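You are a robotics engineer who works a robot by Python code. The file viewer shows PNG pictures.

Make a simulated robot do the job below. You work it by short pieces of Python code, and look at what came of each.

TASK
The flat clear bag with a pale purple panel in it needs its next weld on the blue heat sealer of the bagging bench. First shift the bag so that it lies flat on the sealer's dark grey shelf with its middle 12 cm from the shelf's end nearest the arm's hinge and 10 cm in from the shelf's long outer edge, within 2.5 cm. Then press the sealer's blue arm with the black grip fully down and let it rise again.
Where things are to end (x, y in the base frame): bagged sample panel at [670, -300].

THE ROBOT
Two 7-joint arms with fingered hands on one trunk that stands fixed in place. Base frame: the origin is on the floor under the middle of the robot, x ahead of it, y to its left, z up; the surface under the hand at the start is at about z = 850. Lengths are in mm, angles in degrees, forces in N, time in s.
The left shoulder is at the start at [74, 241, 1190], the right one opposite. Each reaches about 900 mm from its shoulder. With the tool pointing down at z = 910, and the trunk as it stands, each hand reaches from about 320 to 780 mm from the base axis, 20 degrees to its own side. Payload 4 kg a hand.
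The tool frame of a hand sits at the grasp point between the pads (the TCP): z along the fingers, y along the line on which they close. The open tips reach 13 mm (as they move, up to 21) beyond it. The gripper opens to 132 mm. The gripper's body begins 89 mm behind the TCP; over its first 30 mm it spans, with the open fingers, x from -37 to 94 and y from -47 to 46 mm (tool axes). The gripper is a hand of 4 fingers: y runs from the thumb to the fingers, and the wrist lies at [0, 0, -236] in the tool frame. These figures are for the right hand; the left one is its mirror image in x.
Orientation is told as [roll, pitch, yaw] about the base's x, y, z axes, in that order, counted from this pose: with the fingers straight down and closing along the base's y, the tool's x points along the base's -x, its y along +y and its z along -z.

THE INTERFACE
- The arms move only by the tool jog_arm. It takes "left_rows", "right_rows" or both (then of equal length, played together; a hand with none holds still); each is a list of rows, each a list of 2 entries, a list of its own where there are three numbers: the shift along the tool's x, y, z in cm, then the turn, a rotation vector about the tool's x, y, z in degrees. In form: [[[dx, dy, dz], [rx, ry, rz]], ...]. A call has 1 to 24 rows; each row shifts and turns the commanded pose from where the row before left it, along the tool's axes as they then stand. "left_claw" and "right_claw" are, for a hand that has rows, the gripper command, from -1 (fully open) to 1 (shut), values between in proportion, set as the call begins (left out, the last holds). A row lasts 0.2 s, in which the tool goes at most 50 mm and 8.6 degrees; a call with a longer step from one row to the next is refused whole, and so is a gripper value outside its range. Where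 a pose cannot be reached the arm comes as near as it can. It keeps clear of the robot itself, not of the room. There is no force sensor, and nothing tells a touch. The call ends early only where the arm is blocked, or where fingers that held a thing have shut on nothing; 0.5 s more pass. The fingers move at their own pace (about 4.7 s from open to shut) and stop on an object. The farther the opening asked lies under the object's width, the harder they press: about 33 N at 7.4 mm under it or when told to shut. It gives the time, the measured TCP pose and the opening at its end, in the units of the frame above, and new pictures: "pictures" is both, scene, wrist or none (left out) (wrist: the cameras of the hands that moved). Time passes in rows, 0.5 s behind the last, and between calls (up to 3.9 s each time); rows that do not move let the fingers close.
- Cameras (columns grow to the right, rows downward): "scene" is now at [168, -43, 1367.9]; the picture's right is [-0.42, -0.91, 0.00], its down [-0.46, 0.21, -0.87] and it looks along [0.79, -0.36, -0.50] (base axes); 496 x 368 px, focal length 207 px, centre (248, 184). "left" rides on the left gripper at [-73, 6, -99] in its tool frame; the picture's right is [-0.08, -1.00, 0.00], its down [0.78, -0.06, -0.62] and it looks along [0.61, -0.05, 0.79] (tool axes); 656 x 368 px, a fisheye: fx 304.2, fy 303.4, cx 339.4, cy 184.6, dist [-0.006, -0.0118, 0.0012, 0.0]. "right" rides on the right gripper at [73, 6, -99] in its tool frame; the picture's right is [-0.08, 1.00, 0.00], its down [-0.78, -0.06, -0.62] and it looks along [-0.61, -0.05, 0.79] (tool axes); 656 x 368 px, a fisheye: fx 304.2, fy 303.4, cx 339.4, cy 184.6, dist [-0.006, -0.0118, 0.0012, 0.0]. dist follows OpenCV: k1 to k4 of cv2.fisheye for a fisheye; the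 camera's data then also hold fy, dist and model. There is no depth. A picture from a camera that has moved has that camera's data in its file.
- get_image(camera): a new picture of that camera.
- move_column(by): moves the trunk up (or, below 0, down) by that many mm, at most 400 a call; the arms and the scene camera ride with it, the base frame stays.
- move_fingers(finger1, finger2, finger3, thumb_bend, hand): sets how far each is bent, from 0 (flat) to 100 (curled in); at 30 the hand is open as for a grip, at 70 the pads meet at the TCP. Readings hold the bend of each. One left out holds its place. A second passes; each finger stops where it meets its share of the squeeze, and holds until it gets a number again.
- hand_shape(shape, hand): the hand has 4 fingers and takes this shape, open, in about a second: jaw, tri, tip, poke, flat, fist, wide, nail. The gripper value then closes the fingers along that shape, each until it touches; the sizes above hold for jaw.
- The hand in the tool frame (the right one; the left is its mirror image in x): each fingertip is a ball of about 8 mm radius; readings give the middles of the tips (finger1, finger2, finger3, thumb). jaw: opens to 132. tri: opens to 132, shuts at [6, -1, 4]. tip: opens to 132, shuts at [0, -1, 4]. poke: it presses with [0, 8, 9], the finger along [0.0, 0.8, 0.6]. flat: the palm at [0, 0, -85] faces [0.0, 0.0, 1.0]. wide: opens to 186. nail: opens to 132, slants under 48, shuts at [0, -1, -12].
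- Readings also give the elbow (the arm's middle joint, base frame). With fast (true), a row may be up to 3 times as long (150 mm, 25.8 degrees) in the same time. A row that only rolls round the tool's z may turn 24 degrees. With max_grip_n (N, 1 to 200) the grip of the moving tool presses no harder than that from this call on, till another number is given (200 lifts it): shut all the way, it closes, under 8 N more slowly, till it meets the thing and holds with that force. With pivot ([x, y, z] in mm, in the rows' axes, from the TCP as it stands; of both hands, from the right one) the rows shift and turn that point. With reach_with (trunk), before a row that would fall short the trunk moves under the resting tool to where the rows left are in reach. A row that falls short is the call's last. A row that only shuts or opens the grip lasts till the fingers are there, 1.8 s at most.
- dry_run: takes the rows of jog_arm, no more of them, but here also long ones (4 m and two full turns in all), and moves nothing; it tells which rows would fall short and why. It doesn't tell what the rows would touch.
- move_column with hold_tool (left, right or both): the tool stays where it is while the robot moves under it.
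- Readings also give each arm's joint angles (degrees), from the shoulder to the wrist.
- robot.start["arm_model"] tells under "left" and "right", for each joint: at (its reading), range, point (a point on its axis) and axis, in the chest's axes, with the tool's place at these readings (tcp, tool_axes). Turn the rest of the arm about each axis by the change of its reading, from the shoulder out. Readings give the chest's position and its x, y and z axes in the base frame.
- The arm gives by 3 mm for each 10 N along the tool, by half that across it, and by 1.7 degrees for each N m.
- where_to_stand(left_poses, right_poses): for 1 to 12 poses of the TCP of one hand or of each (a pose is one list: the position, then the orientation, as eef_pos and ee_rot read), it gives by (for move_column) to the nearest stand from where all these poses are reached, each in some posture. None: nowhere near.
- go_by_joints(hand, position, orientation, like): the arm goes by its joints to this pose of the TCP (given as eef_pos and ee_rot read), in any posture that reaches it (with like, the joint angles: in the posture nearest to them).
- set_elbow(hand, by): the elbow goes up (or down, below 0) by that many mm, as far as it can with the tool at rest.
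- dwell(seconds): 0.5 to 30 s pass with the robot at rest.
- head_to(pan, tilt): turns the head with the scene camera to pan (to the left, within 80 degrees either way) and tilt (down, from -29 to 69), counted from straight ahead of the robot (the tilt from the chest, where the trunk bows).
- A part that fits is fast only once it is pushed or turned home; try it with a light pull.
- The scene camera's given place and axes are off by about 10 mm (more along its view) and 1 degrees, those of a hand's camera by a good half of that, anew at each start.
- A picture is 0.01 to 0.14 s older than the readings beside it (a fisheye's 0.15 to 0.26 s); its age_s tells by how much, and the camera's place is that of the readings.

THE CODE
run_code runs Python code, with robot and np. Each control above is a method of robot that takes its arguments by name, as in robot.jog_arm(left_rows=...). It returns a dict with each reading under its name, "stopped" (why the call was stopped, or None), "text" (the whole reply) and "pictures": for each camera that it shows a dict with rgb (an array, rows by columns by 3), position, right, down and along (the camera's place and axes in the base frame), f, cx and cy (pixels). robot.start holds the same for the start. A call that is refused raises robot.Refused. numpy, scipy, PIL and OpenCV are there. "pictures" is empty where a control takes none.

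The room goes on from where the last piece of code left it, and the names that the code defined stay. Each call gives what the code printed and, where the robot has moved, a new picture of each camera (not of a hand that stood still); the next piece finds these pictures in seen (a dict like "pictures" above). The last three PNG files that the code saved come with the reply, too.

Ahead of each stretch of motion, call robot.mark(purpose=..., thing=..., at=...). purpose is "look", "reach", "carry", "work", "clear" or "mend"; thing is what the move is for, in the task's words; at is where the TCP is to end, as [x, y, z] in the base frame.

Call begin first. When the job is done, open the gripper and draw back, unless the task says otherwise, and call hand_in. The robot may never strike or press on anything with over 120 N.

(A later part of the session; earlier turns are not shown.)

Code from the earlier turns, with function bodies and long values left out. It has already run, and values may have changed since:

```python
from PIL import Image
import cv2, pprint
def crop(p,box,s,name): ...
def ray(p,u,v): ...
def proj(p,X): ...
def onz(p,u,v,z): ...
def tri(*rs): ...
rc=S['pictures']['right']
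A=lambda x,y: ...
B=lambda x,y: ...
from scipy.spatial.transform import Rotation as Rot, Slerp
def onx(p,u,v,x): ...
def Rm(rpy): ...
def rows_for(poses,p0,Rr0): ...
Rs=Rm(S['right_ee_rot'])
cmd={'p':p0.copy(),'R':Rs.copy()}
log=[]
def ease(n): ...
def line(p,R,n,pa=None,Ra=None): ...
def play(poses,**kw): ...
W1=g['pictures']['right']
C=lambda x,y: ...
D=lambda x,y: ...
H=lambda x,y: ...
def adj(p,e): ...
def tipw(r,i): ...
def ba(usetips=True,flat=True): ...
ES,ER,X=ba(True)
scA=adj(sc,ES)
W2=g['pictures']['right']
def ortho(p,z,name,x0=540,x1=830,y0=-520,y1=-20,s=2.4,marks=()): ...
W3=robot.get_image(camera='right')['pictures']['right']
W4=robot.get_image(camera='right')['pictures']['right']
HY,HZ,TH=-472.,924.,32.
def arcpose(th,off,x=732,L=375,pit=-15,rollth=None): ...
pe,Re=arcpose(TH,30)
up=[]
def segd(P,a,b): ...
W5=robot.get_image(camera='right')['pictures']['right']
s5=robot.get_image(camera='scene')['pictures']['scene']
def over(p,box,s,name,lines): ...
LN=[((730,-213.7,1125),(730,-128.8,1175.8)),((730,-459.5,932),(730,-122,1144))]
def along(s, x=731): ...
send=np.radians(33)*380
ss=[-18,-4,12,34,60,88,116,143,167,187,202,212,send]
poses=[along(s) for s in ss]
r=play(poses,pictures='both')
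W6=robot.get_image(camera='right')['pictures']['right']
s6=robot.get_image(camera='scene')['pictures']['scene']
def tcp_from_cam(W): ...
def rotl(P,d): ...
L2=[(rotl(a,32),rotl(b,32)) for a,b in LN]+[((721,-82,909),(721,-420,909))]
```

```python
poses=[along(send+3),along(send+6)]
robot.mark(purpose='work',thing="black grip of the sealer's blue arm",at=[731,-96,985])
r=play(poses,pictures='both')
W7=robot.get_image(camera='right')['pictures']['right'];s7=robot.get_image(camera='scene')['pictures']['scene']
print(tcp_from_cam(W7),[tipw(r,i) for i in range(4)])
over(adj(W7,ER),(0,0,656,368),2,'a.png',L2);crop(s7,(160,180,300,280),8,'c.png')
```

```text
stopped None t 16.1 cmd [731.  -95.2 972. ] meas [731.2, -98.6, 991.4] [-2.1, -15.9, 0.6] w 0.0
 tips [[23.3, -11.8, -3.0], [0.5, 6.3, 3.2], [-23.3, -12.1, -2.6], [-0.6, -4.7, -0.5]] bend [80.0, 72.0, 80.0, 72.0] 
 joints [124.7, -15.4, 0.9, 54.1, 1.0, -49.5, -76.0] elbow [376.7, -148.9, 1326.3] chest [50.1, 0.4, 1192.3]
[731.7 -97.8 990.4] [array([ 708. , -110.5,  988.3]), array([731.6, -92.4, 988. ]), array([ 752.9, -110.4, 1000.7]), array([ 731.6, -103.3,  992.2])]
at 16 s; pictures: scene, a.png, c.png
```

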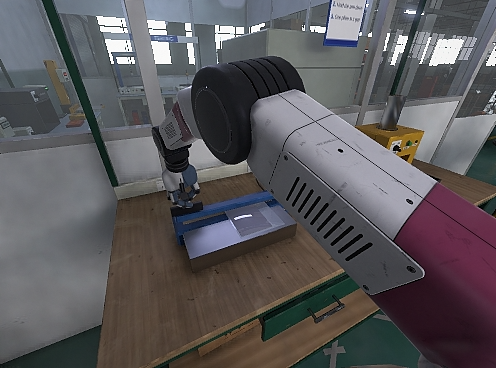

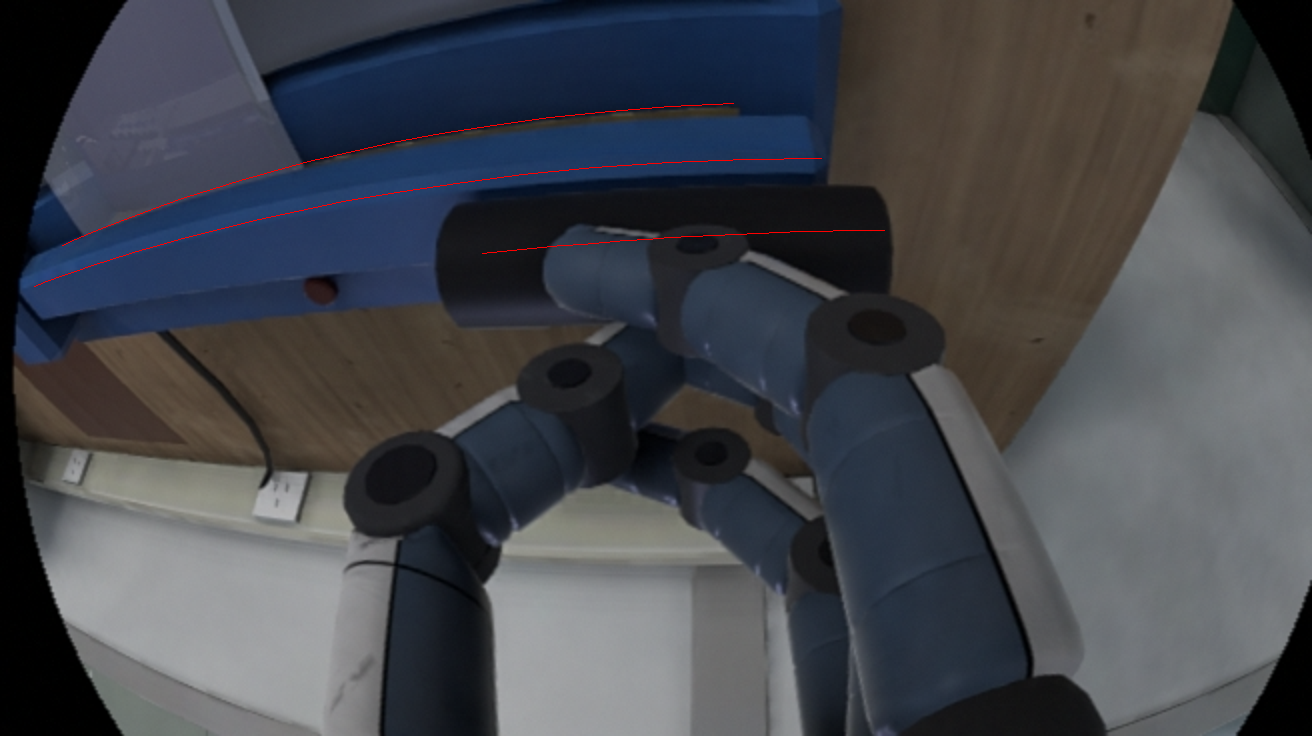

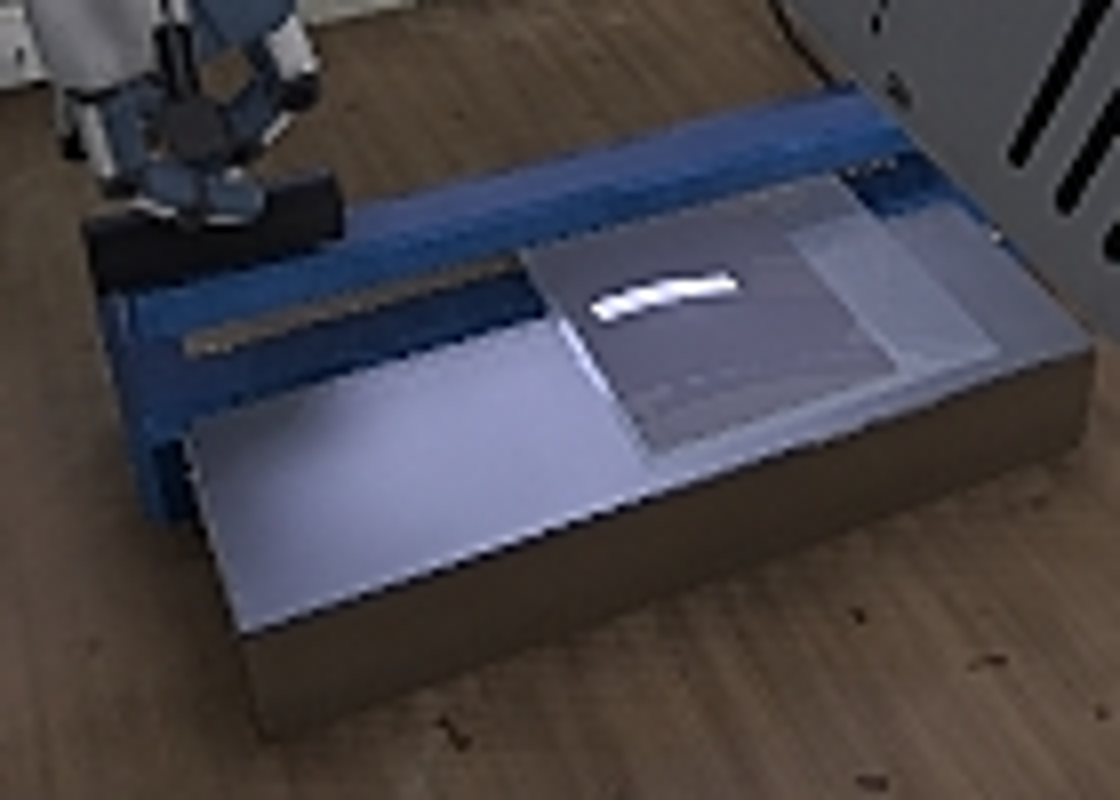

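```python
ortho(adj(W7,ER),940,'a.png',x0=660,x1=810,y0=-480,y1=-30,s=3)
def vortho(p,x,name,y0=-520,y1=-20,z0=880,z1=1200,s=2.6):
    zs=z1-np.arange(int((z1-z0)*s))/s; ys=y1-np.arange(int((y1-y0)*s))/s
    ZZ,YY=np.meshgrid(zs,ys,indexing='ij')
    uv=proj(p,np.stack([np.full_like(ZZ,x),YY,ZZ],-1))
    im=cv2.remap(p['rgb'],(uv[0]-.5).astype('f4'),(uv[1]-.5).astype('f4'),cv2.INTER_CUBIC)
    im=(255*(im/255.)**0.7).astype('u1')
    if name: Image.fromarray(im).save(name)
    return im
Image.fromarray(np.vstack([vortho(scA,720,None),vortho(adj(s7,ES),720,None,z1=1010)])).save('b.png')
ims=[]
for W in (rc,W1,W3,W4,log[-2]['pictures']['right'],W6,log[-1]['pictures']['right'],W7):
    u,v=proj(adj(W,ER),X['red']).astype(int)
    ims.append(cv2.resize(W['rgb'][v-18:v+18,u-18:u+18],(160,160),interpolation=cv2.INTER_CUBIC))
Image.fromarray(np.hstack(ims)).save('c.png')
```

```text
at 16 s; pictures: a.png, b.png, c.png
```

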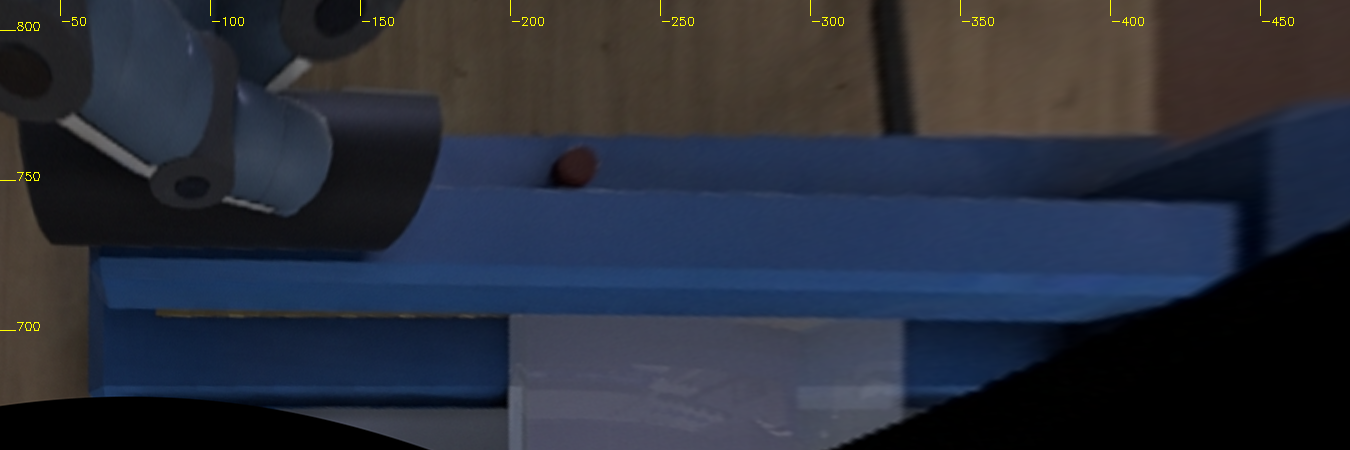

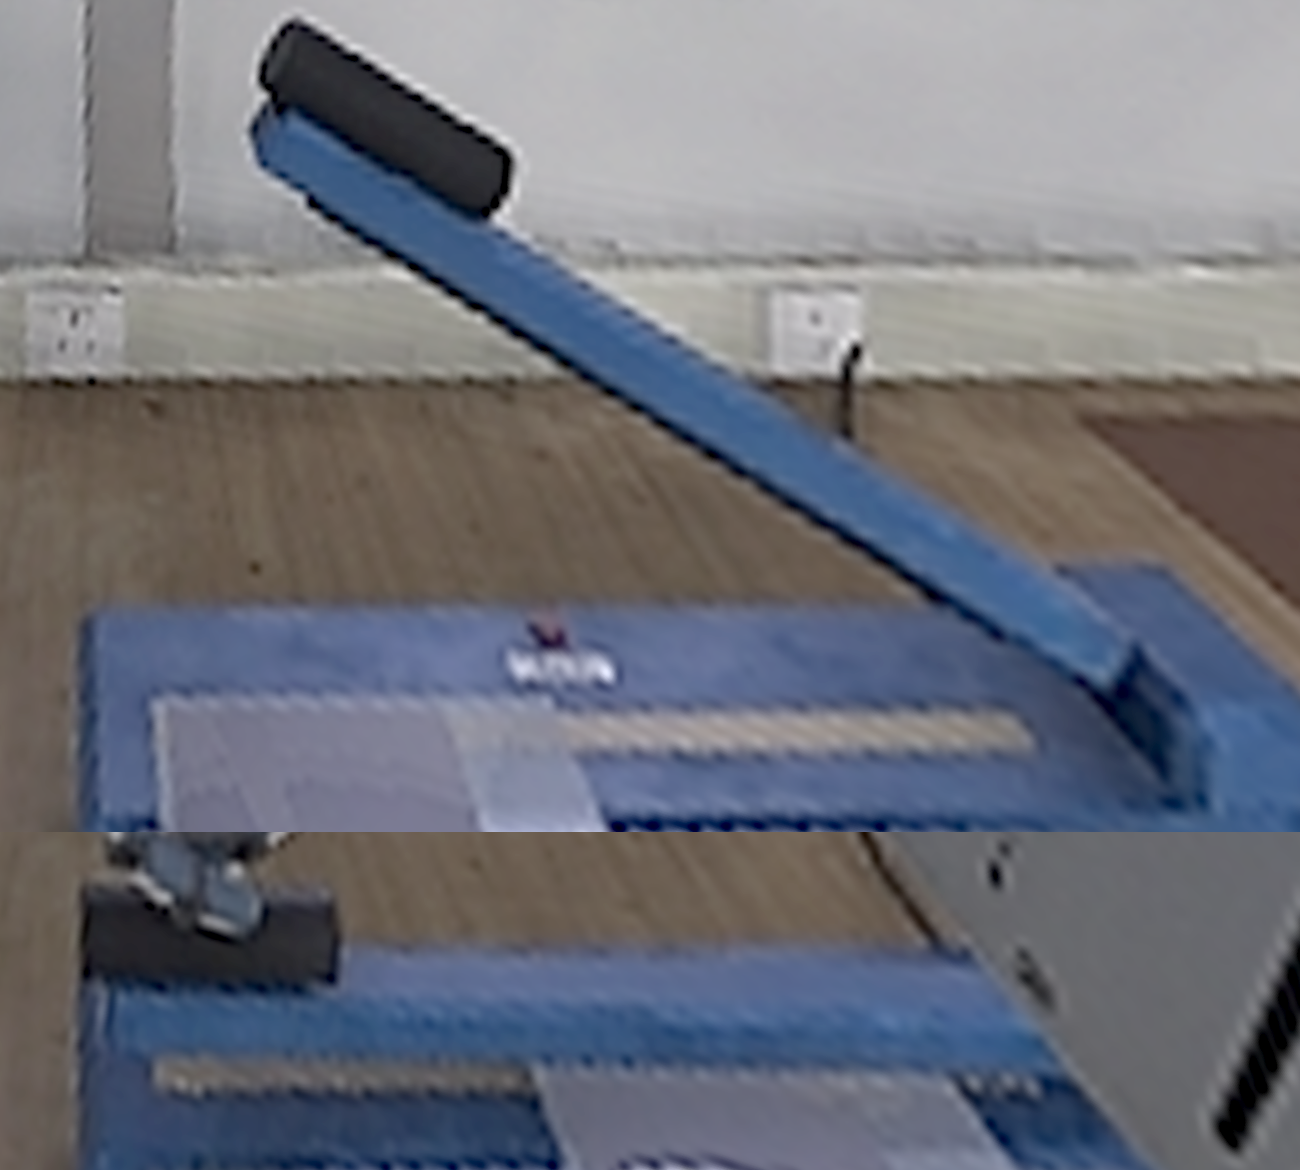

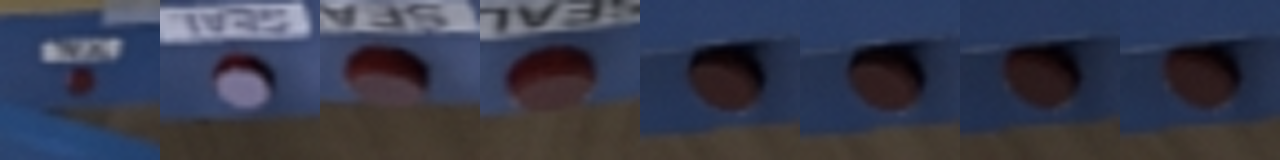

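```python
ss=[212,196,176,152,125,97,70,45,24,8,-10,-32]
poses=[along(s) for s in ss]
robot.mark(purpose='work',thing="black grip of the sealer's blue arm",at=[float(v) for v in poses[-1][0].round()])
r=play(poses)
if r['stopped'] is None:
    poses=line((590,-330,1260),Rm([10,-10,0]),8)
    d=robot.dry_run(right_rows=rows_for(poses,cmd['p'],cmd['R']))['text'];print(d)
    if d.startswith('every'):
        robot.mark(purpose='clear',thing='blue heat sealer',at=[590,-330,1260])
        r=play(line((590,-330,1260),Rm([10,-10,0]),11),right_claw=-1.0,pictures='both')
W8=robot.get_image(camera='right')['pictures']['right'];s8=robot.get_image(camera='scene')['pictures']['scene']
over(adj(s8,ES),(160,125,320,285),6,'a.png',LN)
mk=[v for k,v in X.items() if k.startswith(('shelf','red'))]+[(670,-300)]
ortho(adj(W8,ER),910,'b.png',marks=mk);ortho(adj(s8,ES),910,'c.png',marks=mk)
```

```text
stopped None t 18.9 cmd [ 731.  -203.  1201.2] meas [732.7, -203.1, 1203.4] [32.6, -12.9, -8.0] w 0.0
 tips [[22.3, 1.9, 4.8], [-0.7, 8.0, 7.4], [-22.7, 1.4, 5.5], [0.4, -6.6, 2.6]] bend [72.0, 70.0, 72.0, 70.0] 
 joints [134.4, 14.0, 16.1, 43.2, 10.7, -73.0, -90.8] elbow [353.6, -314.9, 1381.9] chest [53.6, 0.4, 1192.7]
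every row is in reach
right fingertips at the last pose, as now bent (base frame): [[569.0, -328.0, 1253.0], [592.0, -322.0, 1256.0], [614.0, -328.0, 1261.0], [591.0, -336.0, 1257.0]]
stopped None t 21.5 cmd [ 590. -330. 1260.] meas [590.5, -331.0, 1260.2] [10.0, -10.1, 0.3] w 131.5
 tips [[23.6, 74.1, 4.7], [-0.6, 73.8, 5.9], [-22.6, 73.6, 4.3], [0.3, -76.9, 3.6]] bend [30.0, 30.0, 30.0, 30.0] 
 joints [161.6, 16.6, 1.5, 69.2, -4.8, -77.7, -97.0] elbow [236.6, -338.5, 1480.9] chest [53.6, 0.5, 1192.8]
at 22 s; pictures: scene, right, left, a.png, b.png, c.png
```

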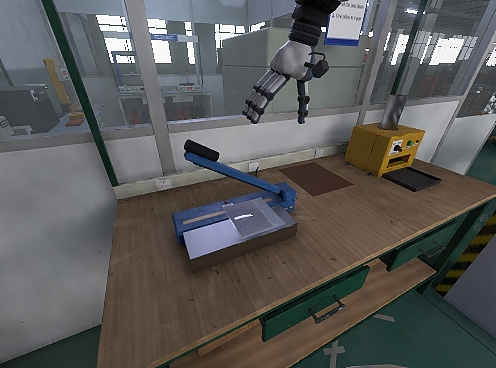

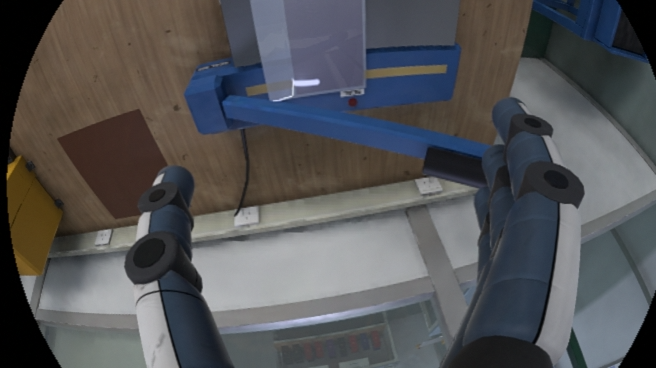

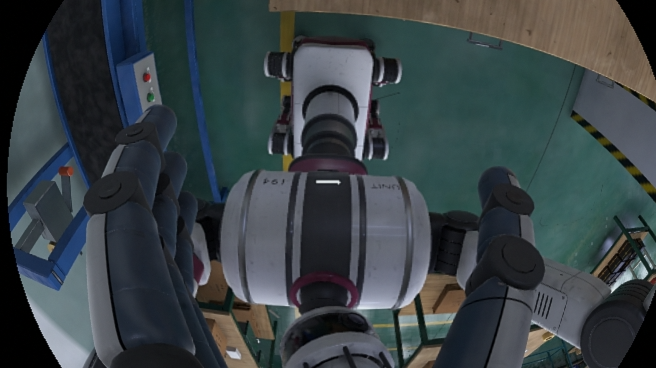

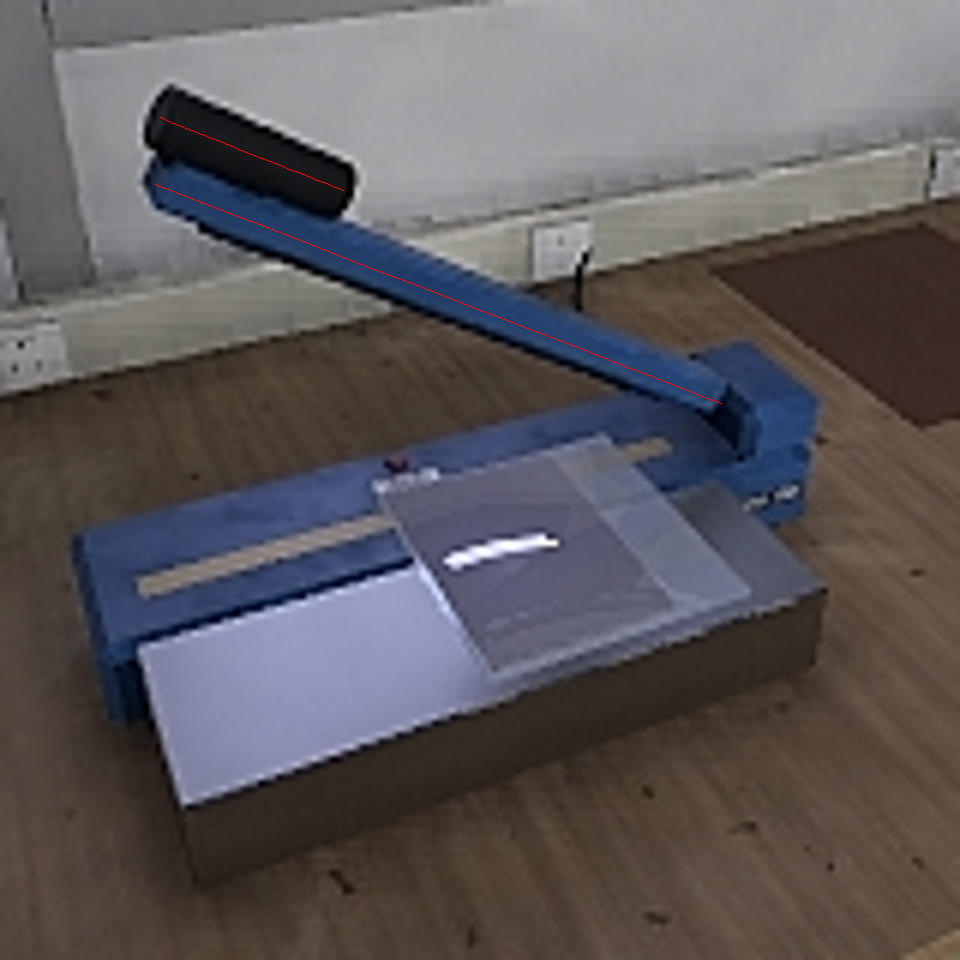

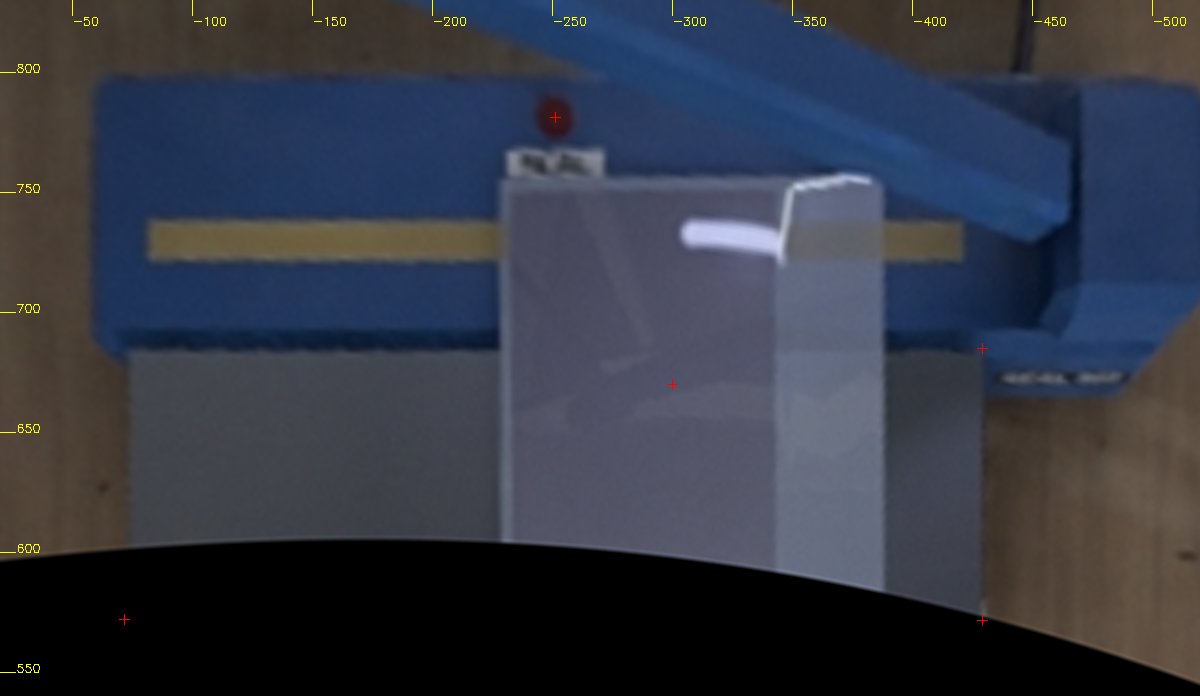

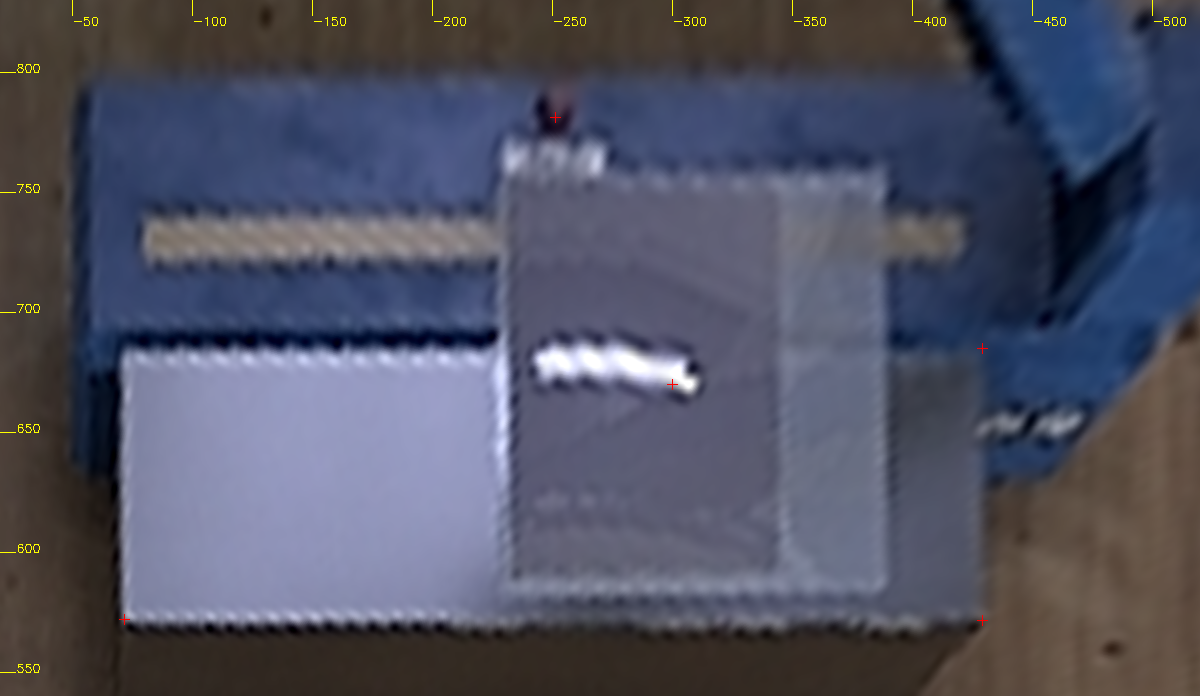

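Request:
hand_in()

```text
Handed in.
```

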